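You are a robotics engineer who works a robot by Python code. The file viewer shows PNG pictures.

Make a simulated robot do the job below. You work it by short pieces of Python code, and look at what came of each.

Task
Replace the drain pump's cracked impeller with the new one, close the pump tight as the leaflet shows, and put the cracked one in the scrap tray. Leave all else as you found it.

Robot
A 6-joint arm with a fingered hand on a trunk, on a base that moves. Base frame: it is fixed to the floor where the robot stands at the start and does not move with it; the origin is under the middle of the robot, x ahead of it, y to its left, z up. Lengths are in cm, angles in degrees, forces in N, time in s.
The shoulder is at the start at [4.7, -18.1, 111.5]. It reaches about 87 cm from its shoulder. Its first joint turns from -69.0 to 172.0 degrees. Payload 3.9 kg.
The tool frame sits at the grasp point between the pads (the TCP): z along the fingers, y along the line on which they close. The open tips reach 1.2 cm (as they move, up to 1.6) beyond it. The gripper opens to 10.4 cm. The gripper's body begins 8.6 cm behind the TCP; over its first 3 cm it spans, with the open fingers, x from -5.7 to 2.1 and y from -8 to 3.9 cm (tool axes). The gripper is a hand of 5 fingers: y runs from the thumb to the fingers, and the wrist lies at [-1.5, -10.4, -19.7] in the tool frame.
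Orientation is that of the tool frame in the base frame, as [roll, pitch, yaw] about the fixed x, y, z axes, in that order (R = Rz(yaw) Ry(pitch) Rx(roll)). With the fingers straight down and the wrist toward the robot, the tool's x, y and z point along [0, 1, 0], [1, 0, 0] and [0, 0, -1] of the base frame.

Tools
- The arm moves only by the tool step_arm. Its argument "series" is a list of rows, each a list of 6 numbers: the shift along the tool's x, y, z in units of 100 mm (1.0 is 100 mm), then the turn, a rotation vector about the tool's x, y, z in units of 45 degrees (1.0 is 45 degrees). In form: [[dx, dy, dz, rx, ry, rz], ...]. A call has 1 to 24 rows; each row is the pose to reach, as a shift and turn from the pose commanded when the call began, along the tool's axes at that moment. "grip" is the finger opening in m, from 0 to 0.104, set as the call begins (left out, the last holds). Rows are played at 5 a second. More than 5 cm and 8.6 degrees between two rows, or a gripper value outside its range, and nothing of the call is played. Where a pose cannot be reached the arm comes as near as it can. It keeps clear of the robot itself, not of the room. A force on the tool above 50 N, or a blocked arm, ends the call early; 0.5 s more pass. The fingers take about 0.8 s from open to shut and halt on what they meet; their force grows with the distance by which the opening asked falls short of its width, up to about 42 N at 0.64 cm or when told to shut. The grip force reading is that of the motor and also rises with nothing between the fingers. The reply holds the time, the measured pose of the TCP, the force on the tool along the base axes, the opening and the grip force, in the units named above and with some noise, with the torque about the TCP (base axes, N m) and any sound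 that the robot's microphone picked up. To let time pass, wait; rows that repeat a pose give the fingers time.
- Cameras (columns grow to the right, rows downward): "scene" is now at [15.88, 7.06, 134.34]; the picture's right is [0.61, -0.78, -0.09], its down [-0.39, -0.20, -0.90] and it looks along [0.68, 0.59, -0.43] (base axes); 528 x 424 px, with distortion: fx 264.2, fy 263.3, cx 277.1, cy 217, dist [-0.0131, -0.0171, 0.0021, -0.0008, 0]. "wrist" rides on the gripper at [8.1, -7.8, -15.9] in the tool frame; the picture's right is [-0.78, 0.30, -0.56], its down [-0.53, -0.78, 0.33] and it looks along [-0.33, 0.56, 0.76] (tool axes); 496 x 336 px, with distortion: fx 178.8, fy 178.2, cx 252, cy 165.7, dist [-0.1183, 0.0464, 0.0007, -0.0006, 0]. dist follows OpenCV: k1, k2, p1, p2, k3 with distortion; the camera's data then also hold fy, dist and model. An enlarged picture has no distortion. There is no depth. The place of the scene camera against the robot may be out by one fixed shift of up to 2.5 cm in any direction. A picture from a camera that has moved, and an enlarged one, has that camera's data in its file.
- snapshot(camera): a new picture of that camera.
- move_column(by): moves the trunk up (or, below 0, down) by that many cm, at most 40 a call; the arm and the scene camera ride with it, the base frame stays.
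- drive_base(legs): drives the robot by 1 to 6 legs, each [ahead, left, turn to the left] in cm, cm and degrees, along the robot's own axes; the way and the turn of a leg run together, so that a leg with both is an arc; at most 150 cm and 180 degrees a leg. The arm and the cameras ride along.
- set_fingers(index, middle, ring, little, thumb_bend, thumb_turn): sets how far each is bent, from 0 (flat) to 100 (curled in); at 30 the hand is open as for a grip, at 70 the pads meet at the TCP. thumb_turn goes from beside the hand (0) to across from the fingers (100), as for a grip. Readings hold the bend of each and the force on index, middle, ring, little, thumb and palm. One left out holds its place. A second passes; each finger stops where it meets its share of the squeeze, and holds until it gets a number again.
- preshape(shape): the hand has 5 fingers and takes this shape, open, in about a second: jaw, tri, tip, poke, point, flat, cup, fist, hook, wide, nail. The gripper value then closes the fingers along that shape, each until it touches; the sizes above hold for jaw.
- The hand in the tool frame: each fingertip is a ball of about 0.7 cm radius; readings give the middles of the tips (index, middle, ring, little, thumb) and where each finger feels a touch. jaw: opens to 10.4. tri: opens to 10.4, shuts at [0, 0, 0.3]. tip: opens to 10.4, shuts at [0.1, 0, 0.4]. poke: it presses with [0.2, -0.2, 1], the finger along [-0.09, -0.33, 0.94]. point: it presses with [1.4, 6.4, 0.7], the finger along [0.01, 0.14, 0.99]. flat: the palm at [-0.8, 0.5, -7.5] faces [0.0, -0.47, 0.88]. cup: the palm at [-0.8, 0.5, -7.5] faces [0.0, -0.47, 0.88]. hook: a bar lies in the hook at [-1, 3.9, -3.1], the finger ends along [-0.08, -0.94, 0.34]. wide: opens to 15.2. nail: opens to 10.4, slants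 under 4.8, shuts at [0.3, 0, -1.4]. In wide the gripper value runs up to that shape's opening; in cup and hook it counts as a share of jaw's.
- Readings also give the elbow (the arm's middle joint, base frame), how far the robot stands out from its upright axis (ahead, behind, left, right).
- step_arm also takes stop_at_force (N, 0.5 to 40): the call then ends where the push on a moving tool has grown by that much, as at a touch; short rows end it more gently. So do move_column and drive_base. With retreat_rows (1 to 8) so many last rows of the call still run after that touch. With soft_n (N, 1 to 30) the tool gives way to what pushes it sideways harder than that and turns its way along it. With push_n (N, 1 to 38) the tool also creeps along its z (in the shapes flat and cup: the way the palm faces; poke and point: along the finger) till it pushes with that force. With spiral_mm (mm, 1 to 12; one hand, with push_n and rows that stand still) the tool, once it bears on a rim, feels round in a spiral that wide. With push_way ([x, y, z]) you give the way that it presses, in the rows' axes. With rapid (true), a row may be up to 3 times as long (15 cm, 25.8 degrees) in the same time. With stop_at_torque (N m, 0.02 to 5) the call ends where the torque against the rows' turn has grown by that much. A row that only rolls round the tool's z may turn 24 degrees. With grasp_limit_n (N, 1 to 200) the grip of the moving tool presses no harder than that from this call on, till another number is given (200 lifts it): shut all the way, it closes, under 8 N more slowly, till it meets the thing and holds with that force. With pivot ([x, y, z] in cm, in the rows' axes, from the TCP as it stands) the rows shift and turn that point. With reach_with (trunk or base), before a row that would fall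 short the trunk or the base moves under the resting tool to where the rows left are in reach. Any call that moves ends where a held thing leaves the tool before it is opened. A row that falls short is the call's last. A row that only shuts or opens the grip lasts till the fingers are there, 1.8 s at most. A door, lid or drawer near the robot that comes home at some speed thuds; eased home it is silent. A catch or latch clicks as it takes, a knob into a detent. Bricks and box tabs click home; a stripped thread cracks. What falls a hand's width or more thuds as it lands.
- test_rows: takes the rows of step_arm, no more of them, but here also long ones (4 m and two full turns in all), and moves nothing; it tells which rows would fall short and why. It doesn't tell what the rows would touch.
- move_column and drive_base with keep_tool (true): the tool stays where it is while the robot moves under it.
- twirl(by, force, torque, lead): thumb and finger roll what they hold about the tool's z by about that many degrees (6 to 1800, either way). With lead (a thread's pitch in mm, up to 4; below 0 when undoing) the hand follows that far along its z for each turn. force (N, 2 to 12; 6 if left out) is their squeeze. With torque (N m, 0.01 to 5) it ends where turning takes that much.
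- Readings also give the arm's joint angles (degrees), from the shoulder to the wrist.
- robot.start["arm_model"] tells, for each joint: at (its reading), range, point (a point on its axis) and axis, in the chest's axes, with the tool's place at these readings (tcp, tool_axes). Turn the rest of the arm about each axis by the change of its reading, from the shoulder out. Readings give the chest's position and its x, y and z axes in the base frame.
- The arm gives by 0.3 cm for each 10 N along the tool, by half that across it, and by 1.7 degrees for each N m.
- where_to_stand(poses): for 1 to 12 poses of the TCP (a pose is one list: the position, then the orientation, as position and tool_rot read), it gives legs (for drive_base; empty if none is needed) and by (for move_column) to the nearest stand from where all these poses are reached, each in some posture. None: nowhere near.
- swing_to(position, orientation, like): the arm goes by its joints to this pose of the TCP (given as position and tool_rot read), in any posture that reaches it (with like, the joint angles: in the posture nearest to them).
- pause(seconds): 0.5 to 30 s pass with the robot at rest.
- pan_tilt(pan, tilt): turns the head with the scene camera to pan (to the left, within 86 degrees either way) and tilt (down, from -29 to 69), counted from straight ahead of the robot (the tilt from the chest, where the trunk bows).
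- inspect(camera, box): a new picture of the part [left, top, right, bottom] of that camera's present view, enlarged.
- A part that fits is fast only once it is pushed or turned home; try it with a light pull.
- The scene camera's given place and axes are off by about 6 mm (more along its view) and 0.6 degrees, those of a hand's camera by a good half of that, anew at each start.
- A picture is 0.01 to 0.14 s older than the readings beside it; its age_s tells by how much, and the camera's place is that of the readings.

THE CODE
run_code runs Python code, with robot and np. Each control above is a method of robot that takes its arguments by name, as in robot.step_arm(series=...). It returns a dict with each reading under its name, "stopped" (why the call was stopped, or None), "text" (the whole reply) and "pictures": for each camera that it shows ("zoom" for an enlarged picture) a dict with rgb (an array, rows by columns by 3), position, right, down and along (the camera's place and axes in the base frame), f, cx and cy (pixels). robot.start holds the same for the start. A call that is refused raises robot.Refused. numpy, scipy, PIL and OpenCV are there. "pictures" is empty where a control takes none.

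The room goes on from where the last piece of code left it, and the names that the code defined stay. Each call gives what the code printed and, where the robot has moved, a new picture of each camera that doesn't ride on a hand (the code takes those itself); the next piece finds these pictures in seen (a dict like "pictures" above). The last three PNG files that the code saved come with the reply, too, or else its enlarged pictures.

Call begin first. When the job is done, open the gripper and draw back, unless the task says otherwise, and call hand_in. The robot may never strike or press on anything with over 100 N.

Request:
begin()

```text
The code runs in /workdir/runs/start0.
time_s: 0.0
position: [51.96, -49.19, 106.56]
tool_rot: [-180.0, 0.0, 90.0]
wrist_force: [-0.9, 0.0, 0.4]
ft_torque: [0.01, -0.01, 0.0]
opening: 10.35
grip_force: 0.0
shape: jaw
bend: [30.0, 30.0, 30.0, 30.0, 30.0, 97.0]
finger forces: [0.1, 0.0, 0.0, 0.1, 0.0, 0.0]
fingertips: [[0.58, 5.77, 0.31], [-1.0, 5.81, 0.4], [-2.8, 5.83, 0.02], [-4.23, 5.67, -1.86], [-0.04, -5.9, 0.25]]
joint angles: [0.1, 126.8, 0.0, 96.7, 120.6, -41.2, 8.3]
elbow: [10.3, -44.64, 130.66]
trunk travel left (down, up): [-22.5, 23.2]
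robot x, y, heading: [-0.04, -0.05, 0.0]
stands out: [59.5, 28.5, 28.4, 55.5]
chest position: [1.02, -0.41, 111.96]
chest axes: [[0.9898, 0.0006, -0.1427], [0.0, 1.0, 0.0039], [0.1427, -0.0038, 0.9898]]
head pan, tilt: [38.3, 19.4]
at 0 s; pictures: scene
```

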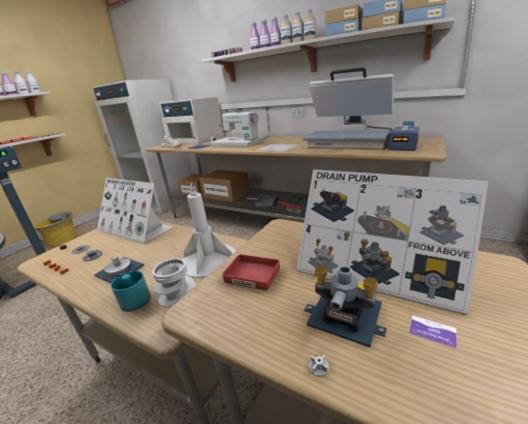

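```python
print(robot.start.keys())
print(robot.start['arm_model'])
from PIL import Image
def sv(p,name):
    Image.fromarray(np.asarray(p['rgb']).astype(np.uint8)).save(name)
r=robot.inspect(camera='scene',box=[295,160,495,320]); sv(r['pictures']['zoom'],'a.png'); print(r['text'])
print({k:v for k,v in r['pictures']['zoom'].items() if k!='rgb'}, r['pictures']['zoom']['rgb'].shape)
r=robot.inspect(camera='scene',box=[285,255,415,385]); sv(r['pictures']['zoom'],'b.png')
```

```text
dict_keys(['stopped', 'text', 'time_s', 'position', 'tool_rot', 'wrist_force', 'ft_torque', 'opening', 'grip_force', 'shape', 'bend', 'finger forces', 'fingertips', 'joint angles', 'elbow', 'trunk travel left (down, up)', 'robot x, y, heading', 'stands out', 'chest position', 'chest axes', 'head pan, tilt', 'pictures', 'arm_model'])
{'at': [0.06, 126.78, 0.0, 96.75, 120.55, -41.16, 8.27], 'range': [[-66.0, 170.0], [-23.0, 147.0], [0.0, 0.0], [2.0, 144.0], [-164.0, 164.0], [-115.0, 115.0], [-172.0, 172.0]], 'point': [[3.82, -10.73, 0.13], [3.82, -17.7, 0.16], [3.8, -25.63, 6.13], [6.74, -44.13, 20.08], [16.72, -45.59, 21.21], [37.81, -49.78, 20.47], [41.71, -49.81, 16.6]], 'axis': [[-0.0006, -1.0, 0.0038], [-1.0, 0.0005, -0.0025], [0.0, 0.0, 0.0], [-0.0017, 0.6018, 0.7986], [0.9933, 0.0933, -0.0682], [0.1004, -0.989, 0.1089], [0.7101, -0.0055, -0.704]], 'slides': [False, False, False, False, False, False, False], 'tcp': [50.98, -48.41, 2.44], 'tool_axes': [[0.001, 1.0, -0.0068], [0.9897, 0.0, 0.1434], [0.1434, -0.0069, -0.9896]]}
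2.57 times; it has an f, cx and cy of its own
{'position': array([ 15.88,   7.06, 134.34]), 'right': array([ 0.6136, -0.7843, -0.0915]), 'down': array([-0.3931, -0.2029, -0.8968]), 'along': array([ 0.6848,  0.5862, -0.4329]), 'f': 678.7, 'cx': -46.1, 'cy': 152.6, 'age_s': 0.027} (425, 528, 3)
at 0 s; pictures: a.png, b.png
```

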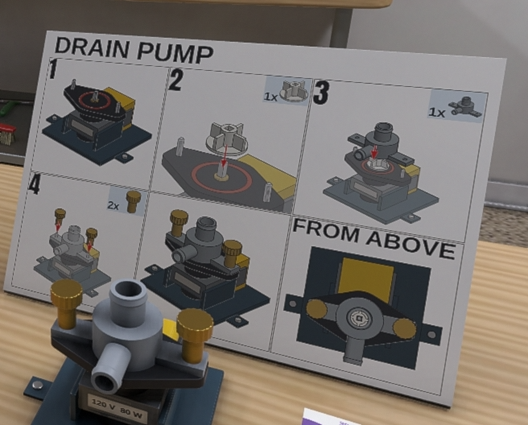

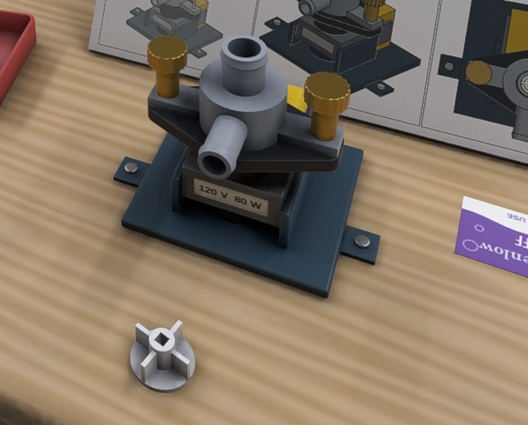

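```python
r=robot.inspect(camera='scene',box=[355,180,425,245]); sv(r['pictures']['zoom'],'a.png'); print(r['text'])
r=robot.inspect(camera='scene',box=[300,175,370,280]); sv(r['pictures']['zoom'],'b.png')
r=robot.inspect(camera='scene',box=[400,180,490,310]); sv(r['pictures']['zoom'],'c.png')
```

```text
6.47 times; it has an f, cx and cy of its own
at 0 s; pictures: a.png, b.png, c.png
```

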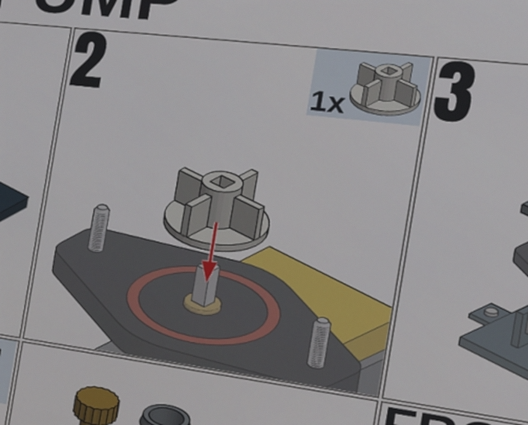

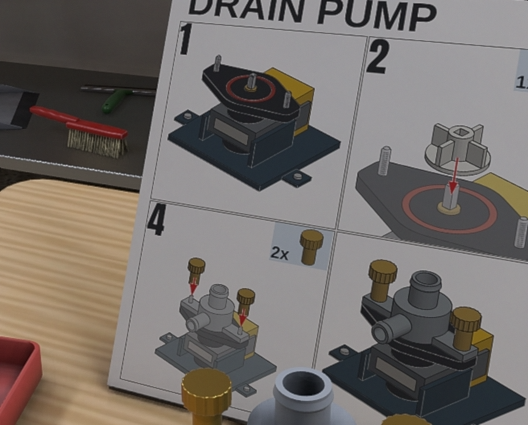

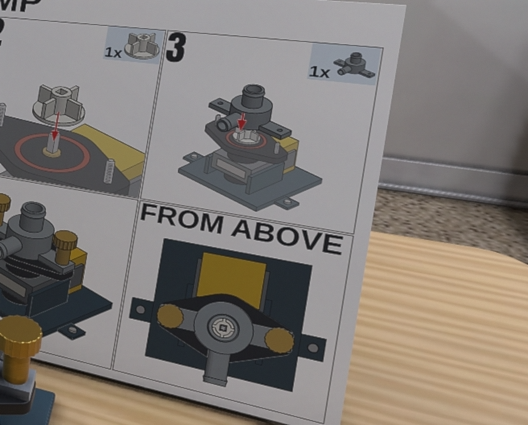

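```python
r=robot.inspect(camera='scene',box=[295,345,345,385]); sv(r['pictures']['zoom'],'a.png'); print(r['text'])
r=robot.inspect(camera='scene',box=[210,240,300,305]); sv(r['pictures']['zoom'],'b.png')
r=robot.snapshot(camera='wrist'); sv(r['pictures']['wrist'],'c.png'); print({k:v for k,v in r['pictures']['wrist'].items() if k!='rgb'})
```

```text
10.34 times; it has an f, cx and cy of its own
{'position': array([ 44.21, -41.01, 122.41]), 'right': array([ 0.2951, -0.7779,  0.5548]), 'down': array([-0.7776, -0.5329, -0.3335]), 'along': array([ 0.5551, -0.333 , -0.7622]), 'f': 178.8, 'cx': 252.0, 'cy': 165.7, 'fy': 178.2, 'dist': array([-0.1183,  0.0464,  0.0007, -0.0006,  0.    ]), 'model': 'radial', 'age_s': 0.044}
at 0 s; pictures: a.png, b.png, c.png
```

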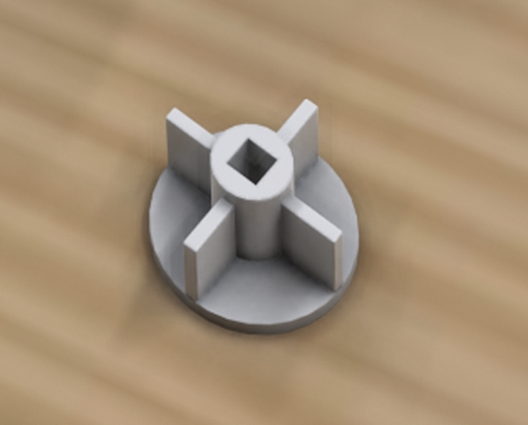

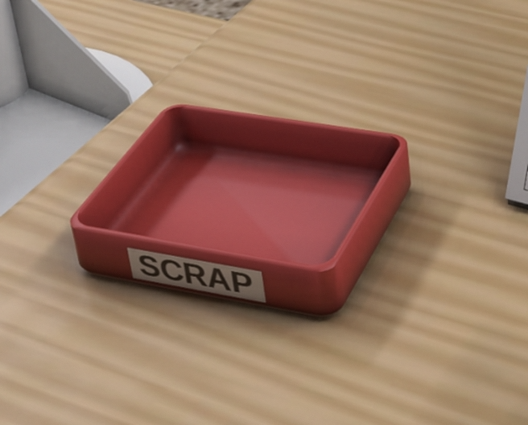

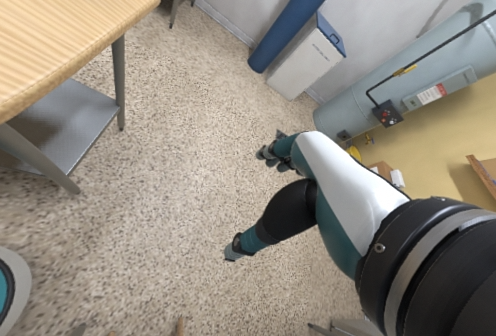

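```python
import cv2, time, pickle
from scipy.spatial.transform import Rotation as Rot
np.set_printoptions(precision=2,suppress=True,linewidth=150)
def ray(p,u,v):
    f=p['f']; fy=p.get('fy',f)
    if 'dist' in p and p['dist'] is not None:
        K=np.array([[f,0,p['cx']],[0,fy,p['cy']],[0,0,1.]])
        x,y=cv2.undistortPointsIter(np.array([[[u,v]]],float),K,np.array(p['dist'],float),None,None,(cv2.TERM_CRITERIA_COUNT|cv2.TERM_CRITERIA_EPS,100,1e-9))[0,0]
    else: x,y=(u-p['cx'])/f,(v-p['cy'])/fy
    d=np.array(p['along'])+x*np.array(p['right'])+y*np.array(p['down'])
    return np.array(p['position'],float),d/np.linalg.norm(d)
def onz(p,u,v,z):
    o,d=ray(p,u,v); return o+d*(z-o[2])/d[2]
def tri(obs):
    A=np.zeros((3,3));b=np.zeros(3);rs=[]
    for p,u,v in obs:
        o,d=ray(p,u,v);M=np.eye(3)-np.outer(d,d);A+=M;b+=M@o;rs.append((o,M))
    x=np.linalg.solve(A,b)
    return x,[round(float(np.linalg.norm(M@(x-o))),2) for o,M in rs]
def proj(p,X):
    d=np.array(X,float)-np.array(p['position']); z=d@p['along']; x=d@p['right']/z; y=d@p['down']/z
    if 'dist' in p and p['dist'] is not None:
        k1,k2,p1,p2,k3=p['dist']; r2=x*x+y*y; s=1+k1*r2+k2*r2*r2+k3*r2**3
        x,y=x*s+2*p1*x*y+p2*(r2+2*x*x), y*s+p1*(r2+2*y*y)+2*p2*x*y
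    return np.array([p['cx']+p['f']*x,p['cy']+p.get('fy',p['f'])*y])
def snap(cam,name=None):
    p=robot.snapshot(camera=cam)['pictures'][cam]
    if name: sv(p,name)
    return p
def zoom(cam,box,name=None):
    p=robot.inspect(camera=cam,box=[float(b) for b in box])['pictures']['zoom']
    if name: sv(p,name)
    return p
S0=robot.start['pictures']['scene']
Z0=zoom('scene',[285,255,415,385])
r=robot.pan_tilt(pan=10,tilt=45); print(r['text'])
S1=snap('scene','a.png')
r=robot.pan_tilt(pan=60,tilt=50)
S2=snap('scene','b.png')
r=robot.pan_tilt(pan=-30,tilt=40)
S3=snap('scene','c.png')
r=robot.pan_tilt(pan=20,tilt=40)
```

```text
time_s: 1.3
position: [51.98, -49.16, 106.57]
tool_rot: [-179.9, -0.1, 90.0]
wrist_force: [-0.3, 1.2, 0.5]
ft_torque: [-0.01, 0.07, 0.01]
opening: 10.35
grip_force: 0.0
shape: jaw
bend: [30.0, 30.0, 30.0, 30.0, 30.0, 97.0]
finger forces: [0.0, 0.0, 0.1, 0.1, 0.0, 0.0]
fingertips: [[0.58, 5.77, 0.31], [-1.0, 5.81, 0.4], [-2.8, 5.83, 0.02], [-4.23, 5.67, -1.86], [-0.04, -5.9, 0.25]]
joint angles: [-0.1, 127.0, 0.0, 96.6, 120.9, -41.1, 8.1]
elbow: [10.3, -44.64, 130.66]
trunk travel left (down, up): [-22.5, 23.2]
robot x, y, heading: [-0.04, -0.05, 0.0]
stands out: [59.5, 28.5, 28.4, 55.5]
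chest position: [1.02, -0.42, 111.96]
chest axes: [[0.9898, 0.0006, -0.1427], [0.0, 1.0, 0.0039], [0.1427, -0.0039, 0.9898]]
head pan, tilt: [10.0, 44.9]
at 7 s; pictures: scene, a.png, b.png, c.png
```

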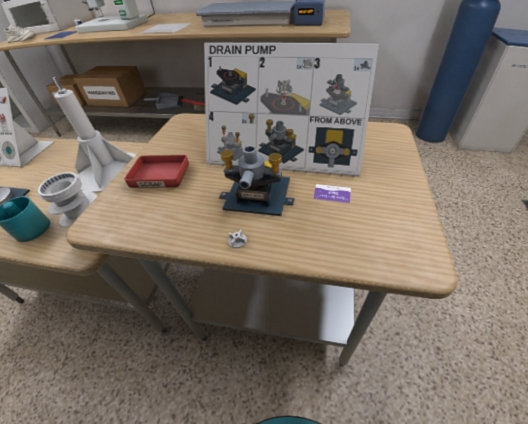

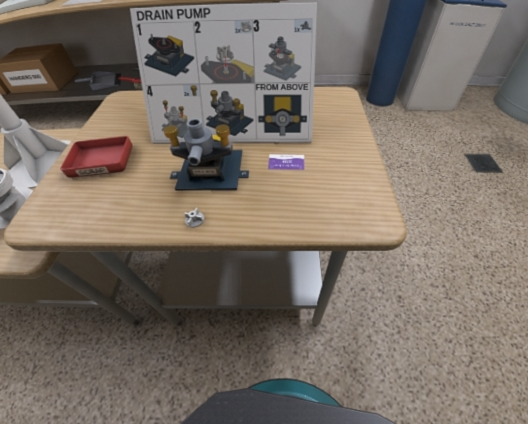

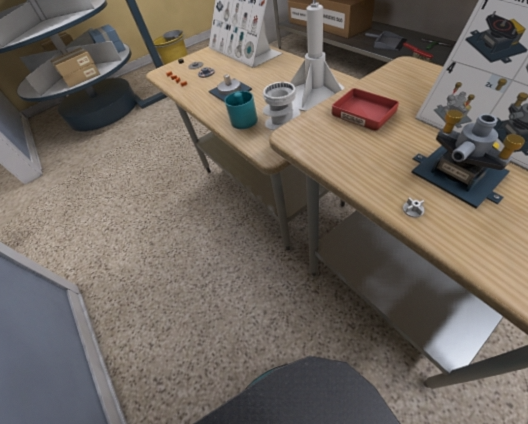

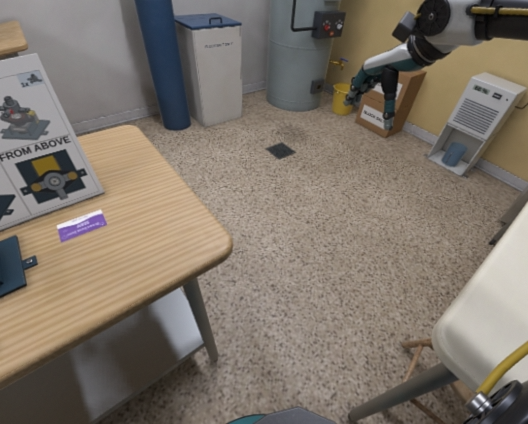

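```python
S4=seen['scene']
for p in (S0,S1,S2,S3,S4): print(p['position'],p['along'])
print(tri([(S0,319,360),(S1,193,213),(S2,414,203),(S4,237,235)]))
for z in (70,75,80,85):
    print(z,[onz(S4,*uv,z)[:2] for uv in [(68,243),(456,297),(410,122),(175,115),(237,242),(258,200),(156,175)]])
print(onz(S4,343,366,0),onz(S4,203,338,0))
```

```text
[ 15.88   7.06 134.34] [ 0.68  0.59 -0.43]
[ 15.72   1.3  129.2 ] [ 0.59  0.13 -0.8 ]
[ 10.3    7.89 129.09] [ 0.21  0.56 -0.8 ]
[ 15.1   -5.95 130.18] [ 0.57 -0.38 -0.73]
[ 15.9   3.2 130.1] [ 0.62  0.26 -0.74]
(array([44.48, 24.67, 87.59]), [0.18, 0.41, 0.31, 0.08])
70 [array([38.16, 81.86]), array([ 54.98, -24.25]), array([138.06, -12.49]), array([117.58,  97.8 ]), array([54.1 , 32.46]), array([71.97, 33.34]), array([73.62, 75.87])]
75 [array([36.3 , 75.32]), array([ 51.73, -21.96]), array([127.9 , -11.19]), array([109.12,  89.93]), array([50.92, 30.03]), array([67.31, 30.84]), array([68.81, 69.82])]
80 [array([34.45, 68.77]), array([ 48.48, -19.68]), array([117.74,  -9.88]), array([100.66,  82.06]), array([47.74, 27.6 ]), array([62.64, 28.33]), array([64.01, 63.78])]
85 [array([32.6 , 62.23]), array([ 45.23, -17.4 ]), array([107.57,  -8.58]), array([92.2 , 74.19]), array([44.57, 25.16]), array([57.98, 25.82]), array([59.21, 57.73])]
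[50.95 -7.68  0.  ] [41.39 57.23  0.  ]
at 7 s; pictures: none, as the robot has not moved
```

```python
r=robot.pan_tilt(pan=86,tilt=55)
S5=snap('scene','a.png'); print(S5['position'],S5['along'])
r=robot.pan_tilt(pan=86,tilt=25)
S6=snap('scene','b.png')
r=robot.pan_tilt(pan=20,tilt=40)
print(robot.where_to_stand(poses=[[58,26,100,-180,0,99],[44.5,25,87,-180,0,99],[59,58,92,-180,0,99]])['text'])
```

```text
[  6.03   8.47 128.9 ] [-0.08  0.58 -0.81]
legs: [[0.0, 30.0, 0.0], [0.0, 0.0, 30.0]]
by: 0.0
at 11 s; pictures: scene, a.png, b.png
```

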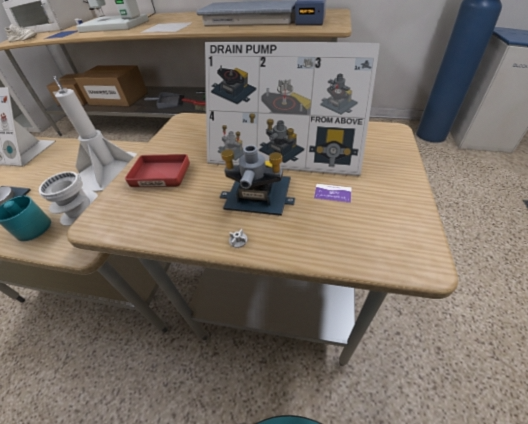

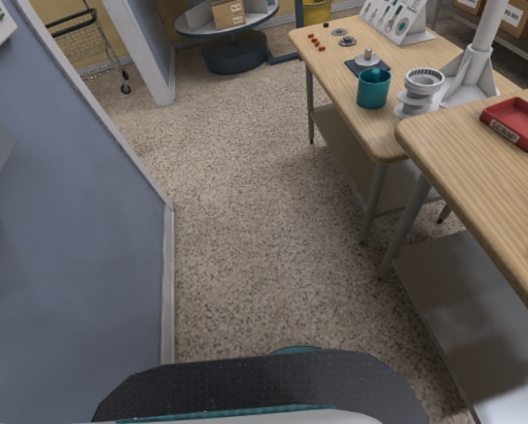

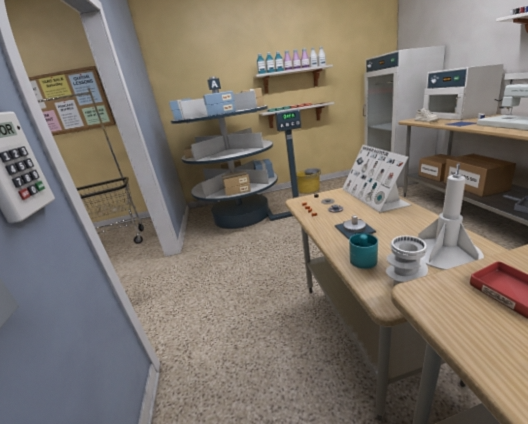

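```python
print(onz(S5,174,210,0),onz(S5,174,360,0),onz(S5,378,278,0),onz(S5,362,243,0))
AM=robot.start['arm_model']
AX=np.array(AM['axis']);PT=np.array(AM['point']);Q0=np.array(AM['at']);RG=np.array(AM['range'])
def fk(q):
    R=np.eye(3);t=np.zeros(3)
    for i in range(7):
        if np.linalg.norm(AX[i])<0.5: continue
        Ri=Rot.from_rotvec(AX[i]/np.linalg.norm(AX[i])*np.radians(q[i]-Q0[i])).as_matrix()
        ti=PT[i]-Ri@PT[i]
        t=R@ti+t;R=R@Ri
    return R@np.array(AM['tcp'])+t, R@np.array(AM['tool_axes']).T
from scipy.optimize import least_squares
def Rrpy(rpy): return Rot.from_euler('xyz',rpy,degrees=True).as_matrix()
CH_P=np.array(robot.start['chest position']);CH_R=np.array(robot.start['chest axes']).T
def ik(P,R,q0=None,chp=CH_P,chR=CH_R):
    p=chR.T@(np.array(P)-chp);Rr=chR.T@R
    idx=[0,1,3,4,5,6]
    q0=Q0 if q0 is None else np.array(q0)
    def f(x):
        q=np.zeros(7);q[idx]=x
        a,b=fk(q)
        return np.r_[a-p,20*Rot.from_matrix(b@Rr.T).as_rotvec()]
    s=least_squares(f,np.clip(q0[idx],RG[idx,0]+.1,RG[idx,1]-.1),bounds=(RG[idx,0],RG[idx,1]))
    q=np.zeros(7);q[idx]=s.x
    return q,np.linalg.norm(s.fun)
for y in (-30,-20,-10,0,15):
  for x in (42,54):
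    for yaw in (45,90,135,180):
        q,e=ik([x,y,97],Rrpy([180,0,yaw]));print(x,y,yaw,q.round(0),round(e,2))
```

```text
[-73.71 116.99   0.  ] [-59.33  27.71   0.  ] [40.75 55.05  0.  ] [38.02 75.19  0.  ]
42 -30 45 [ -6. 147.   0. 144.  70. -51. 128.] 1.01
42 -30 90 [ 26.  64.   0. 144.  59. -99.  47.] 0.32
42 -30 135 [ 17.  95.   0. 131. 103. -57.  -5.] 0.38
42 -30 180 [ -3. 129.   0. 114. 164. -52. -91.] 3.22
54 -30 45 [-17. 147.   0. 128.  60. -40. 130.] 3.32
54 -30 90 [-16. 141.   0. 122.  65. -20.  81.] 0.0
54 -30 135 [-15. 139.   0. 122. 101.  -4.   8.] 4.64
54 -30 180 [ -6. 133.   0. 112. 164. -36. -94.] 11.09
42 -20 45 [ -8. 147.   0. 144.  61. -38. 136.] 6.8
42 -20 90 [ -7. 147.   0. 144.  51. -26. 106.] 2.09
42 -20 135 [ -3. 141.   0. 142. 101.  -6.  17.] 0.54
42 -20 180 [  4. 128.   0. 130. 164. -35. -84.] 7.18
54 -20 45 [-16. 147.   0. 135.  41. -36. 150.] 8.16
54 -20 90 [-18. 147.   0. 126.  30. -17. 122.] 2.65
54 -20 135 [-24. 147.   0. 108.  20.  21.  94.] 0.25
54 -20 180 [  0. 127.   0. 125. 164. -25. -90.] 14.66
42 -10 45 [-14. 147.   0. 144.  33. -28. 161.] 12.22
42 -10 90 [-12. 147.   0. 144.  13. -22. 141.] 5.37
42 -10 135 [-10. 146.   0. 137.   8.   2. 110.] 2.42
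42 -10 180 [  43.   23.    0.  132.   92. -115.  -19.] 4.27
54 -10 45 [-17. 147.   0. 137.  23. -30. 168.] 13.53
54 -10 90 [-18. 147.   0. 127.  -4. -14. 156.] 8.33
54 -10 135 [-20. 147.   0. 120.  41.  19.  77.] 7.64
54 -10 180 [-26. 147.   0. 111.  34.  41.  46.] 8.45
42 0 45 [-14. 147.   0. 144.  19. -19. 172.] 17.63
42 0 90 [-13. 147.   0. 144. -13. -21. 168.] 11.66
42 0 135 [  5. 118.   0. 144. 164.  -6. -50.] 17.96
42 0 180 [  39.    6.    0.  132.   82. -115.  -20.] 8.61
54 0 45 [-15. 147.   0. 138.  17. -22. 172.] 19.86
54 0 90 [-18. 147.   0. 134. -18. -23. 172.] 15.5
54 0 135 [-18. 147.   0. 125.  53.  24.  66.] 15.7
54 0 180 [-23. 147.   0. 122.  48.  38.  33.] 15.42
42 15 45 [-10. 147.   0. 144.  19.  -6. 172.] 28.64
42 15 90 [-15. 147.   0. 144. -24. -23. 172.] 24.39
42 15 135 [ -8. 147.   0. 144.  60.  25.  62.] 24.52
42 15 180 [  47.  -23.    0.  102.   56. -115.  -37.] 13.38
54 15 45 [-10. 147.   0. 142.  17. -14. 172.] 31.33
54 15 90 [-18. 147.   0. 144. -26. -37. 172.] 27.55
54 15 135 [-17. 147.   0. 133.  70.  33.  49.] 28.18
54 15 180 [-21. 147.   0. 132.  61.  42.  19.] 27.38
at 11 s; pictures: none, as the robot has not moved
```

```python
IDX=[0,1,3,4,5,6]
def margin(q): return float(np.min(np.minimum(q[IDX]-RG[IDX,0],RG[IDX,1]-q[IDX])))
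seeds=[Q0,[30,60,0,110,60,-90,40],[60,20,0,80,80,-100,0],[0,110,0,90,90,-30,40]]
def ikall(P,R,**k):
    out=[]
    for s in seeds:
        q,e=ik(P,R,s,**k)
        if e<0.1 and not any(np.abs(q-o).max()<2 for o in out): out.append(q)
    return out
t0=time.time()
for z in (97,80):
  for yaw in (90,130):
    print('z',z,'yaw',yaw)
    for x in (40,50,60):
        row=[]
        for y in (-55,-45,-35,-25,-15,-5):
            s=ikall([x,y,z],Rrpy([180,0,yaw]))
            row.append('/'.join('%d:%d'%(q[1],margin(q)) for q in s) or '-')
        print(x,' | '.join(row))
print(time.time()-t0)
```

```text
z 97 yaw 90
40 - | - | - | - | - | -
50 104:42/74:37 | 102:30/69:31 | 119:17/42:5 | 142:4 | - | -
60 41:22 | 145:1/35:15 | 22:7 | 4:2 | -14:4 | -
z 97 yaw 130
40 - | - | - | - | - | -
50 58:10 | 128:0/61:19 | 52:16 | 30:0 | - | -
60 - | 37:8 | 29:5 | 16:0 | - | -18:0
z 80 yaw 90
40 - | - | - | 115:3/11:3 | - | -
50 113:31/64:53 | 107:33/57:36 | 119:27/35:26 | 6:17/140:6 | -20:2 | -
60 129:3/40:42 | 142:4/33:36 | 20:29 | 3:25 | -13:9 | -
z 80 yaw 130
40 - | - | - | 141:5/50:6/104:9 | -4:2 | -
50 55:29 | 56:38 | 46:33 | 24:19 | -2:8 | -
60 - | 135:0/35:26 | 141:5/28:24 | 14:20 | -1:18 | -17:5
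24.199002027511597
at 11 s; pictures: none, as the robot has not moved
```

```python
r=robot.move_column(by=14); print(r['text'])
r=robot.drive_base(legs=[[-2,48,0],[0,0,9]]); print(r['text'])
r=robot.pan_tilt(pan=-30,tilt=45)
```

```text
time_s: 13.8
position: [51.92, -49.35, 120.4]
tool_rot: [179.9, -0.1, 90.1]
wrist_force: [-0.4, 0.3, 0.0]
ft_torque: [0.01, -0.03, 0.02]
opening: 10.35
grip_force: 0.0
shape: jaw
bend: [30.0, 30.0, 30.0, 30.0, 30.0, 97.0]
finger forces: [0.1, 0.0, 0.0, 0.0, 0.0, 0.1]
fingertips: [[0.58, 5.77, 0.31], [-1.0, 5.81, 0.4], [-2.8, 5.83, 0.02], [-4.23, 5.67, -1.86], [-0.04, -5.9, 0.25]]
joint angles: [-17.1, 135.5, 0.0, 88.1, 137.3, -35.7, -2.3]
elbow: [11.93, -40.98, 147.33]
trunk travel left (down, up): [-36.5, 9.2]
robot x, y, heading: [-0.04, -0.05, 0.0]
stands out: [59.5, 28.5, 28.4, 55.5]
chest position: [-2.24, -0.54, 125.96]
chest axes: [[0.9997, 0.0001, -0.0253], [0.0, 1.0, 0.004], [0.0253, -0.004, 0.9997]]
head pan, tilt: [20.0, 40.0]
time_s: 17.5
position: [57.18, 6.62, 120.54]
tool_rot: [179.8, -0.2, 99.5]
wrist_force: [0.2, 0.5, 0.2]
ft_torque: [0.0, -0.02, -0.01]
opening: 10.35
grip_force: 0.0
shape: jaw
bend: [30.0, 30.0, 30.0, 30.0, 30.0, 97.0]
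finger forces: [0.0, 0.0, 0.0, 0.0, 0.1, 0.0]
fingertips: [[0.58, 5.77, 0.31], [-1.0, 5.81, 0.4], [-2.8, 5.83, 0.02], [-4.23, 5.67, -1.86], [-0.04, -5.9, 0.25]]
joint angles: [-17.0, 135.5, 0.0, 88.1, 137.3, -35.8, -2.3]
elbow: [16.3, 8.31, 147.51]
trunk travel left (down, up): [-36.4, 9.3]
robot x, y, heading: [-2.0, 47.04, 9.3]
stands out: [59.4, 29.4, 28.4, 55.6]
chest position: [-4.32, 45.96, 126.01]
chest axes: [[0.9861, 0.1642, -0.0243], [-0.1642, 0.9864, 0.0045], [0.0247, -0.0004, 0.9997]]
head pan, tilt: [20.0, 40.0]
at 19 s; pictures: scene
```

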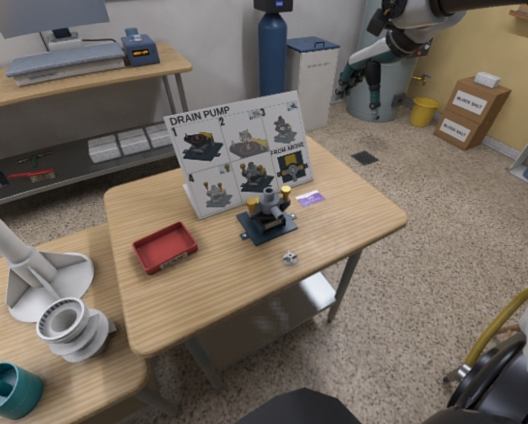

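```python
S7=seen['scene']; print(S7['position'])
Z1=zoom('scene',[225,175,325,275],'a.png')
def zat(cam,X,half,name=None,p=None):
    p=p or snap(cam)
    u,v=proj(p,X)
    return zoom(cam,[u-half*1.24,v-half,u+half*1.24,v+half],name)
sv(Z0,'b.png')
```

```text
[  7.9   42.82 144.92]
at 19 s; pictures: a.png, b.png
```

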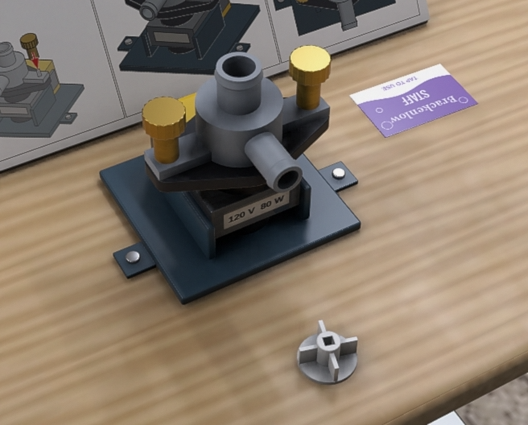

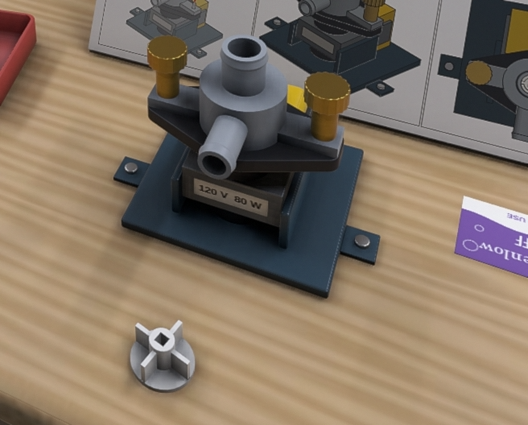

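```python
pts={'nutL':((167,48),(164,110)),'nutR':((327,86),(311,58)),'inlet':((244,47),(238,67)),'outlet':((214,164),(287,180)),'imp':((162,339),(329,341)),
'boltL':((131,167),(132,257)),'boltR':((362,241),(339,173)),'cornerFL':((122,222),(184,299)),'cornerFR':((328,292),(360,223))}
G={}
for k,(a,b) in pts.items():
    G[k],e=tri([(Z0,*a),(Z1,*b)]);print(k,G[k],e)
d=G['nutL']-G['nutR'];print(np.linalg.norm(d),np.degrees(np.arctan2(d[1],d[0])))
print(tri([(S4,205,43),(S7,165,116)]),tri([(S4,379,44),(S7,296,91)]),tri([(S4,207,162),(S7,198,219)]),tri([(S4,360,175),(S7,314,181)]))
print(tri([(S4,157,171),(S7,165,248)]))
```

```text
nutL [57.02 31.11 98.12] [0.24, 0.24]
nutR [58.77 20.74 98.02] [0.15, 0.15]
inlet [57.98 25.99 99.46] [0.12, 0.12]
outlet [51.83 24.99 94.99] [0.14, 0.14]
imp [44.7  24.72 87.26] [0.2, 0.2]
boltL [56.59 34.27 85.88] [0.23, 0.23]
boltR [59.38 17.81 85.66] [0.18, 0.18]
cornerFL [51.8  32.03 85.96] [0.3, 0.3]
cornerFR [54.42 18.27 85.57] [0.18, 0.18]
10.512020463147673 99.60193357634418
(array([ 81.6 ,  46.87, 112.63]), [0.22, 0.22]) (array([ 89.09,   5.59, 111.69]), [0.17, 0.17]) (array([67.71, 45.66, 85.99]), [0.13, 0.13]) (array([73.8 ,  3.44, 85.32]), [0.3, 0.3])
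(array([58.45, 55.58, 87.53]), [0.07, 0.07])
at 19 s; pictures: none, as the robot has not moved
```

```python
st=robot.pause(seconds=0.5)
def chest(st): return dict(chp=np.array(st['chest position']),chR=np.array(st['chest axes']).T)
def elbow(q,ch):
    R=np.eye(3);t=np.zeros(3)
    for i in range(2):
        Ri=Rot.from_rotvec(AX[i]/np.linalg.norm(AX[i])*np.radians(q[i]-Q0[i])).as_matrix()
        ti=PT[i]-Ri@PT[i]; t=R@ti+t;R=R@Ri
    return ch['chp']+ch['chR']@(R@PT[3]+t)
ch=chest(st)
for nm,P in [('nutL',[57,31.1,97.5]),('nutR',[58.8,20.7,97.5]),('above',[58,26,108]),('imp',[44.7,24.7,86.5]),('park',[50,10,87]),('tray',[58.5,55,89])]:
    for yaw in (70,99.5,130,160):
        s=ikall(P,Rrpy([180,0,yaw]),**ch)
        print(nm,yaw,[(q.round(0).tolist(),round(margin(q)),elbow(q,ch).round(0).tolist()) for q in s])
```

```text
nutL 70 [([33.0, -5.0, 0.0, 97.0, -22.0, -94.0, 22.0], 18, [22.0, 35.0, 99.0])]
nutL 99.5 [([31.0, 5.0, 0.0, 102.0, 5.0, -95.0, 1.0], 20, [22.0, 30.0, 99.0])]
nutL 130 [([34.0, 15.0, 0.0, 99.0, 33.0, -97.0, -20.0], 18, [23.0, 24.0, 101.0])]
nutL 160 [([41.0, 18.0, 0.0, 87.0, 51.0, -105.0, -47.0], 10, [26.0, 23.0, 104.0])]
nutR 70 [([-51.0, 147.0, 0.0, 104.0, 41.0, -26.0, 132.0], 0, [29.0, 15.0, 141.0]), ([32.0, 14.0, 0.0, 95.0, -3.0, -93.0, 25.0], 22, [23.0, 25.0, 100.0])]
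nutR 99.5 [([-52.0, 137.0, 0.0, 93.0, 1.0, -3.0, 136.0], 10, [27.0, 10.0, 138.0]), ([31.0, 24.0, 0.0, 98.0, 24.0, -89.0, 3.0], 26, [22.0, 19.0, 101.0])]
nutR 130 [([-54.0, 137.0, 0.0, 89.0, 41.0, 19.0, 71.0], 10, [28.0, 11.0, 137.0]), ([35.0, 31.0, 0.0, 90.0, 49.0, -91.0, -25.0], 24, [23.0, 16.0, 104.0])]
nutR 160 [([-64.0, 141.0, 0.0, 68.0, 29.0, 50.0, 63.0], 2, [30.0, 13.0, 134.0]), ([46.0, 30.0, 0.0, 73.0, 59.0, -103.0, -57.0], 12, [27.0, 17.0, 108.0])]
above 70 [([45.0, 5.0, 0.0, 99.0, -13.0, -108.0, 19.0], 7, [28.0, 31.0, 104.0])]
above 99.5 [([-35.0, 147.0, 0.0, 110.0, 57.0, -11.0, 92.0], 0, [24.0, 14.0, 147.0]), ([43.0, 15.0, 0.0, 103.0, 16.0, -108.0, 4.0], 7, [27.0, 25.0, 104.0])]
above 130 [([46.0, 24.0, 0.0, 98.0, 44.0, -107.0, -16.0], 8, [28.0, 20.0, 107.0])]
above 160 [([-48.0, 143.0, 0.0, 77.0, 19.0, 49.0, 77.0], 4, [28.0, 13.0, 141.0]), ([53.0, 26.0, 0.0, 84.0, 59.0, -114.0, -43.0], 1, [30.0, 19.0, 110.0])]
imp 70 [([-64.0, 143.0, 0.0, 122.0, 11.0, -50.0, 160.0], 2, [31.0, 14.0, 134.0]), ([2.0, 4.0, 0.0, 117.0, -14.0, -85.0, 28.0], 27, [6.0, 27.0, 93.0])]
imp 99.5 [([-63.0, 130.0, 0.0, 114.0, -16.0, -32.0, 144.0], 3, [27.0, 8.0, 133.0]), ([-2.0, 20.0, 0.0, 121.0, 15.0, -79.0, 10.0], 23, [6.0, 18.0, 95.0])]
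imp 130 [([-1.0, 34.0, 0.0, 118.0, 46.0, -75.0, -14.0], 26, [8.0, 11.0, 99.0])]
imp 160 [([8.0, 37.0, 0.0, 108.0, 67.0, -85.0, -45.0], 30, [12.0, 11.0, 100.0])]
park 70 [([2.0, 38.0, 0.0, 105.0, 16.0, -74.0, 39.0], 39, [9.0, 10.0, 100.0])]
park 99.5 [([-1.0, 50.0, 0.0, 103.0, 43.0, -60.0, 12.0], 41, [9.0, 5.0, 105.0])]
park 130 [([6.0, 54.0, 0.0, 94.0, 72.0, -64.0, -31.0], 50, [11.0, 4.0, 107.0])]
park 160 [([22.0, 47.0, 0.0, 77.0, 79.0, -88.0, -67.0], 27, [17.0, 7.0, 106.0])]
tray 70 []
tray 99.5 []
tray 130 [([38.0, -20.0, 0.0, 72.0, -2.0, -76.0, -24.0], 3, [21.0, 44.0, 103.0])]
tray 160 [([46.0, -14.0, 0.0, 63.0, 19.0, -85.0, -51.0], 9, [26.0, 41.0, 105.0])]
at 20 s; pictures: scene
```

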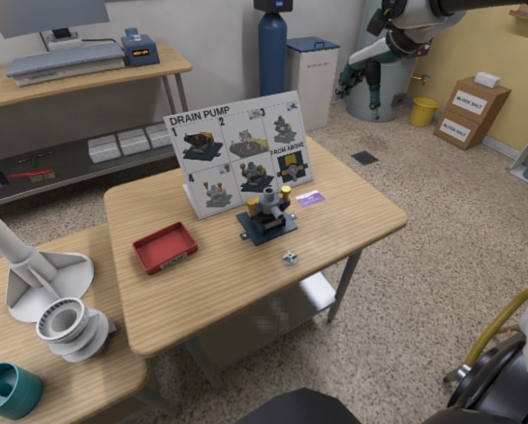

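```python
r=robot.drive_base(legs=[[0,6,0]])
r=robot.move_column(by=5); print(r['text'])
ch=chest(r)
s=ikall([46,5,112],Rrpy([180,0,99.5]),**ch);print(s)
```

```text
time_s: 22.5
position: [56.22, 12.76, 125.39]
tool_rot: [179.9, -0.2, 99.5]
wrist_force: [-0.7, -0.6, -0.3]
ft_torque: [-0.03, 0.04, 0.03]
opening: 10.35
grip_force: 0.1
shape: jaw
bend: [30.0, 30.0, 30.0, 30.0, 30.0, 97.0]
finger forces: [0.1, 0.0, 0.0, 0.1, 0.1, 0.0]
fingertips: [[0.58, 5.77, 0.31], [-1.0, 5.81, 0.4], [-2.8, 5.83, 0.02], [-4.23, 5.67, -1.86], [-0.04, -5.9, 0.25]]
joint angles: [-19.6, 136.6, 0.0, 86.7, 139.7, -35.3, -3.9]
elbow: [15.65, 14.32, 152.44]
trunk travel left (down, up): [-41.4, 4.3]
robot x, y, heading: [-3.14, 52.77, 9.4]
stands out: [59.5, 29.4, 29.4, 55.6]
chest position: [-5.68, 51.81, 131.07]
chest axes: [[0.9863, 0.1645, -0.0068], [-0.1645, 0.9864, 0.004], [0.0074, -0.0028, 1.0]]
head pan, tilt: [-29.9, 45.0]
[]
at 22 s; pictures: scene
```

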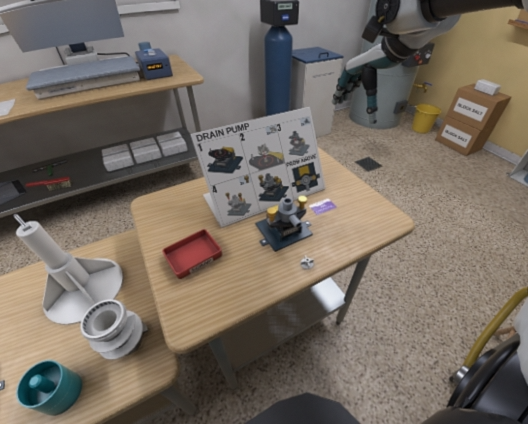

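```python
for P in ([52,10,112],[56,12,112],[56,12,108],[52,10,105],[46,10,105],[54,20,110]):
    s=ikall(P,Rrpy([180,0,99.5]),**ch);print(P,[(q.round(0).tolist(),round(margin(q))) for q in s])
```

```text
[52, 10, 112] [([-14.0, 105.0, 0.0, 102.0, 90.0, -37.0, 19.0], 42), ([17.0, 70.0, 0.0, 101.0, 67.0, -74.0, 11.0], 41)]
[56, 12, 112] [([-31.0, 127.0, 0.0, 94.0, 118.0, -19.0, 9.0], 20), ([34.0, 51.0, 0.0, 93.0, 51.0, -88.0, 2.0], 27)]
[56, 12, 108] [([-37.0, 127.0, 0.0, 94.0, 113.0, -13.0, 14.0], 20), ([29.0, 51.0, 0.0, 92.0, 51.0, -83.0, 2.0], 32)]
[52, 10, 105] [([-28.0, 107.0, 0.0, 101.0, 83.0, -23.0, 27.0], 38), ([10.0, 66.0, 0.0, 99.0, 62.0, -66.0, 9.0], 45)]
[46, 10, 105] []
[54, 20, 110] [([-31.0, 124.0, 0.0, 109.0, 70.0, -19.0, 56.0], 23), ([28.0, 44.0, 0.0, 106.0, 43.0, -93.0, 11.0], 22)]
at 22 s; pictures: none, as the robot has not moved
```

```python
q,e=ik([54,16,112],Rrpy([180,0,99.5]),[28,44,0,106,43,-93,11],**ch);print(q,e)
r=robot.swing_to(position=[54,16,112],orientation=[180,0,99.5],like=q.tolist());print(r['text'])
W1=snap('wrist','a.png')
```

```text
[ 28.96  51.46   0.   102.96  50.73 -89.81  10.04] 2.2907443448704004e-14
time_s: 27.0
position: [53.91, 15.98, 111.96]
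tool_rot: [-179.8, 0.1, 99.8]
wrist_force: [0.0, 0.6, -0.7]
ft_torque: [0.0, -0.01, 0.0]
opening: 10.35
grip_force: 0.0
shape: jaw
bend: [30.0, 30.0, 30.0, 30.0, 30.0, 97.0]
finger forces: [0.1, 0.0, 0.0, 0.0, 0.0, 0.0]
fingertips: [[0.58, 5.77, 0.31], [-1.0, 5.81, 0.4], [-2.8, 5.83, 0.02], [-4.23, 5.67, -1.86], [-0.04, -5.9, 0.25]]
joint angles: [28.6, 51.5, 0.0, 103.7, 50.7, -90.1, 10.3]
elbow: [17.66, 11.58, 114.82]
trunk travel left (down, up): [-41.4, 4.3]
robot x, y, heading: [-3.14, 52.77, 9.4]
stands out: [57.8, 29.4, 29.4, 52.0]
chest position: [-5.77, 51.9, 131.37]
chest axes: [[0.9864, 0.1646, -0.0059], [-0.1645, 0.9864, 0.0038], [0.0064, -0.0028, 1.0]]
head pan, tilt: [-29.9, 45.0]
at 27 s; pictures: scene, a.png
```

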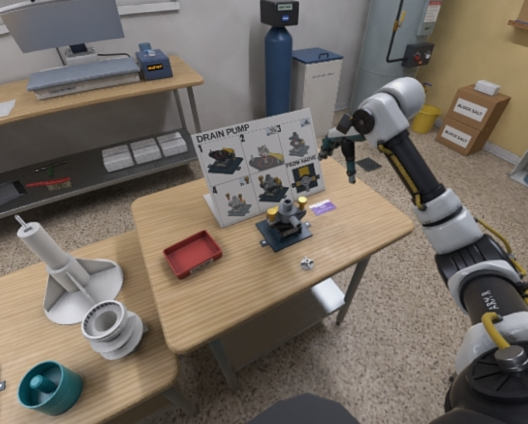

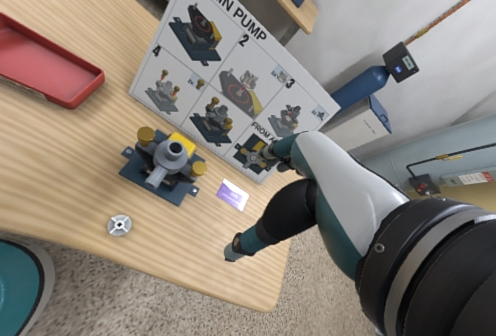

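```python
LAST={'st':r}
def pose(st): return np.array(st['position'],float),Rrpy(st['tool_rot'])
def Rd(yaw): return Rrpy([180,0,yaw])
def brief(r):
    print('t',r['time_s'],'pos',r['position'],'rot',r['tool_rot'],'F',r['wrist_force'],'T',r['ft_torque'],'open',r['opening'],'gf',r['grip_force'],'ff',r['finger forces'],'stop',r['stopped'])
    for l in r['text'].split('\n'):
        if l.split(':')[0] not in robot.start and l.strip(): print('   >',l)
def read(n=1):
    rs=[robot.pause(seconds=0.5) for i in range(n)]
    P=np.mean([x['position'] for x in rs],0);R=Rot.from_matrix([Rrpy(x['tool_rot']) for x in rs]).mean().as_matrix()
    LAST['st']=rs[-1]
    return P,R
def rows_to(P0,R0,P,R,step=2.5,astep=6,hold=0):
    d=R0.T@(np.array(P,float)-P0); rv=np.degrees(Rot.from_matrix(R0.T@R).as_rotvec())
    n=int(max(1,np.ceil(np.linalg.norm(d)/step),np.ceil(np.linalg.norm(rv)/astep)))
    rows=[np.r_[d*(i/n)/10,rv*(i/n)/45].tolist() for i in range(1,n+1)]
    return rows+[rows[-1]]*hold
def goto(P,R=None,step=2.5,astep=6,fix=True,quiet=False,**kw):
    P0,R0=read()
    if R is None: R=R0
    if np.isscalar(R): R=Rd(R)
    rows=rows_to(P0,R0,P,R,step,astep)
    assert len(rows)<=24
    r=robot.step_arm(series=rows,**kw)
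    if fix and not r['stopped']:
        P1,R1=read(2)
        if np.linalg.norm(P1-np.array(P))>0.06 or np.degrees(Rot.from_matrix(R1.T@R).magnitude())>0.3:
            if np.linalg.norm(P1-np.array(P))<1.0:
                r=robot.step_arm(series=rows_to(P1,R1,P,R,hold=1))
    LAST['st']=r
    if not quiet: brief(r)
    return r
def rel(d,n=1,hold=0,yaw=0,quiet=False,**kw):
    # shift d in base axes (cm), yaw about base z
    R0=Rrpy(LAST['st']['tool_rot'])
    dd=R0.T@np.array(d,float); rv=R0.T@np.array([0,0,yaw],float)
    rows=[np.r_[dd*i/n/10,rv*i/n/45].tolist() for i in range(1,n+1)]
    r=robot.step_arm(series=rows+[rows[-1]]*hold,**kw);LAST['st']=r
    if not quiet: brief(r)
    return r
r=robot.preshape(shape='tip');print(r['text'])
r=goto([58,18,104],99.5)
W2=snap('wrist','a.png')
print(r['pictures'].keys())
ZW=zat('wrist',[58,26,96],55,'b.png')
```

```text
time_s: 27.9
position: [53.91, 15.97, 111.96]
tool_rot: [-179.8, 0.0, 99.8]
wrist_force: [-0.3, 0.4, 0.2]
ft_torque: [0.0, -0.04, 0.02]
opening: 9.75
grip_force: 0.1
shape: tip
bend: [31.0, 90.0, 93.0, 92.0, 33.0, 97.0]
finger forces: [0.1, 0.1, 0.0, 0.1, 0.0, 0.0]
fingertips: [[0.0, 5.8, 0.19], [-0.97, -0.42, -4.21], [-2.51, -0.67, -5.21], [-3.61, -0.92, -5.39], [-0.04, -5.9, 0.25]]
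joint angles: [28.6, 51.6, 0.0, 103.7, 50.7, -90.0, 10.3]
elbow: [17.66, 11.58, 114.82]
trunk travel left (down, up): [-41.4, 4.3]
robot x, y, heading: [-3.14, 52.77, 9.4]
stands out: [56.9, 29.4, 29.4, 52.0]
chest position: [-5.77, 51.89, 131.37]
chest axes: [[0.9864, 0.1645, -0.0059], [-0.1645, 0.9864, 0.0038], [0.0064, -0.0028, 1.0]]
head pan, tilt: [-29.9, 45.0]
t 32.0 pos [57.95, 18.02, 104.08] rot [179.9, 0.0, 99.7] F [0.1, -0.9, -0.2] T [-0.01, 0.02, 0.02] open 9.75 gf 0.0 ff [0.0, 0.1, 0.1, 0.1, 0.0, 0.0] stop None
   > joints allow a turn about the tool's z of: [140.0, -70.0]
dict_keys([])
at 33 s; pictures: scene, a.png, b.png
```

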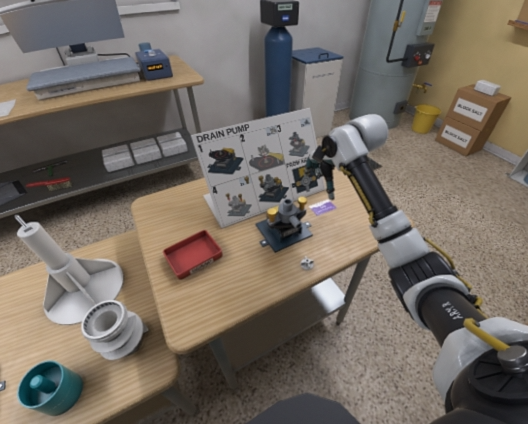

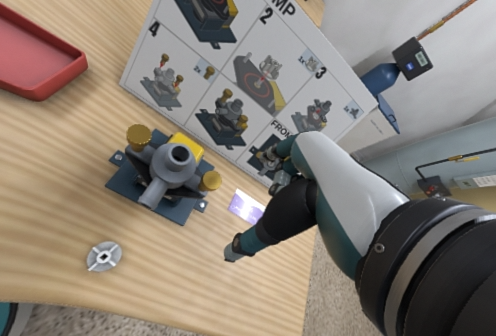

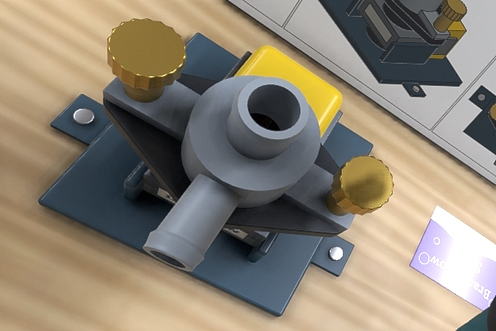

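```python
CAL=[]
def tool_cam(p,P,R):
    C=np.array([p['right'],p['down'],p['along']]).T
    return R.T@(np.array(p['position'])-P),R.T@C
def wview(targets,half=50):
    out=[];rs=[]
    r=robot.snapshot(camera='wrist');p=r['pictures']['wrist']
    for X in targets:
        u,v=proj(p,X)
        if not(20<u<476 and 20<v<316): out.append(None);continue
        u=np.clip(u,half*1.47,496-half*1.47);v=np.clip(v,half,336-half)
        out.append(zoom('wrist',[u-half*1.47,v-half,u+half*1.47,v+half]))
    P,R=read(3)
    return dict(full=p,z=out,P=P,R=R)
TG=[[58,26,95],[45,25,87],[76,27,97]]
def Rt(yaw,a=0,b=0): return Rd(yaw)@Rot.from_euler('xy',[a,b],degrees=True).as_matrix()
v=wview(TG);CAL.append(v)
print(tool_cam(v['full'],v['P'],v['R']))
for P,R in [([56,26,106],Rt(99.5)),([52,30,106],Rt(70)),([56,22,106],Rt(140))]:
    r=goto(P,R,fix=False);CAL.append(wview(TG))
for i,v in enumerate(CAL[1:]): sv(v['z'][0],'abc'[i]+'.png')
```

```text
(array([  8.29,  -7.73, -15.84]), array([[-0.78, -0.54, -0.34],
       [ 0.3 , -0.78,  0.55],
       [-0.56,  0.33,  0.76]]))
t 39.3 pos [56.15, 26.05, 106.07] rot [-179.8, -0.2, 99.3] F [0.4, -1.0, 0.7] T [0.0, 0.03, -0.03] open 9.75 gf 0.1 ff [0.0, 0.0, 0.1, 0.0, 0.0, 0.1] stop None
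   > joints allow a turn about the tool's z of: [90.0, -70.0]
t 44.2 pos [52.05, 30.13, 105.94] rot [179.8, 0.1, 70.0] F [-0.4, 0.1, 0.3] T [-0.02, 0.02, 0.0] open 9.75 gf 0.1 ff [0.0, 0.0, 0.0, 0.0, 0.1, 0.1] stop None
   > joints allow a turn about the tool's z of: [50.0, -100.0]
t 50.4 pos [55.85, 22.06, 105.99] rot [-179.8, -0.1, 140.3] F [-0.8, -0.1, -0.5] T [0.01, -0.01, 0.02] open 9.75 gf 0.0 ff [0.1, 0.1, 0.0, 0.1, 0.1, 0.1] stop None
   > joints allow a turn about the tool's z of: [140.0, -30.0]
at 53 s; pictures: scene, a.png, b.png, c.png
```

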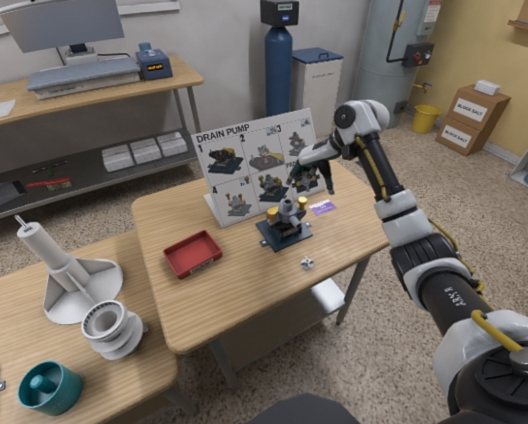

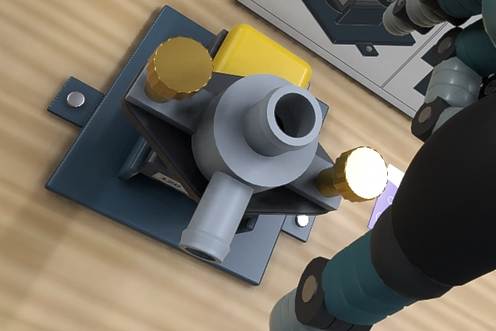

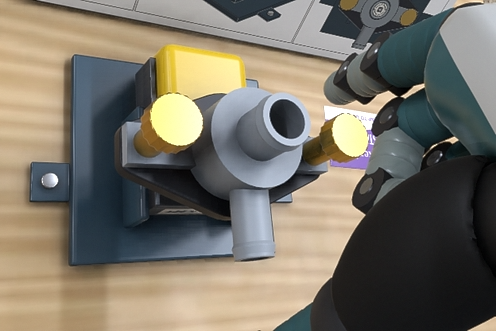

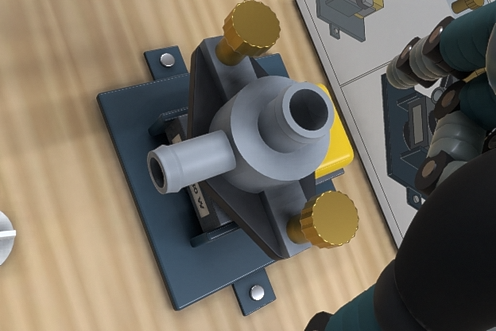

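```python
for P,R in [([56,12,104],Rt(160)),([52,10,97],Rt(125)),([46,14,95],Rt(99.5)),([46,22,103],Rt(85,0,-10)),([50,14,108],Rt(100,10,10))]:
    r=goto(P,R,fix=False);CAL.append(wview(TG))
def mosaic(ims,name,cols=2):
    ims=[np.asarray(i['rgb'] if isinstance(i,dict) else i) for i in ims if i is not None]
    h=max(i.shape[0] for i in ims);w=max(i.shape[1] for i in ims);n=len(ims);rows=(n+cols-1)//cols
    M=np.zeros((rows*h,cols*w,3),np.uint8)
    for k,i in enumerate(ims): M[k//cols*h:k//cols*h+i.shape[0],k%cols*w:k%cols*w+i.shape[1]]=i
    Image.fromarray(M).save(name)
mosaic([v['z'][0] for v in CAL],'a.png',3)
mosaic([v['z'][2] for v in CAL],'b.png',3)
mosaic([v['z'][1] for v in CAL],'c.png',3)
```

```text
t 57.9 pos [56.09, 11.85, 103.99] rot [179.6, 0.1, 159.8] F [0.2, -0.1, 0.3] T [-0.03, 0.03, -0.04] open 9.75 gf 0.1 ff [0.1, 0.1, 0.0, 0.0, 0.1, 0.0] stop None
   > joints allow a turn about the tool's z of: [200.0, -10.0]
t 63.6 pos [51.97, 10.13, 96.96] rot [-179.9, 0.4, 125.1] F [0.6, 0.0, 0.5] T [0.02, -0.03, -0.04] open 9.75 gf 0.1 ff [0.1, 0.0, 0.0, 0.1, 0.0, 0.1] stop None
   > joints allow a turn about the tool's z of: [180.0, -50.0]
t 68.5 pos [45.82, 13.95, 95.03] rot [-179.9, -0.2, 99.3] F [-0.1, -0.3, -0.3] T [-0.02, 0.03, -0.02] open 9.75 gf 0.1 ff [0.0, 0.0, 0.0, 0.0, 0.0, 0.1] stop None
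   > joints allow a turn about the tool's z of: [100.0, -90.0]
t 74.0 pos [46.07, 22.04, 103.14] rot [-179.9, 10.0, 84.8] F [-0.1, 0.0, 1.4] T [0.0, 0.02, -0.05] open 9.75 gf 0.0 ff [0.0, 0.0, 0.0, 0.1, 0.0, 0.0] stop None
   > joints allow a turn about the tool's z of: [80.0, -90.0]
t 79.6 pos [50.11, 14.04, 108.04] rot [-170.2, -10.0, 100.5] F [0.1, -0.4, -0.2] T [0.03, 0.01, 0.0] open 9.75 gf 0.0 ff [0.0, 0.1, 0.0, 0.1, 0.0, 0.0] stop None
   > joints allow a turn about the tool's z of: [50.0, -50.0]
at 82 s; pictures: scene, a.png, b.png, c.png
```

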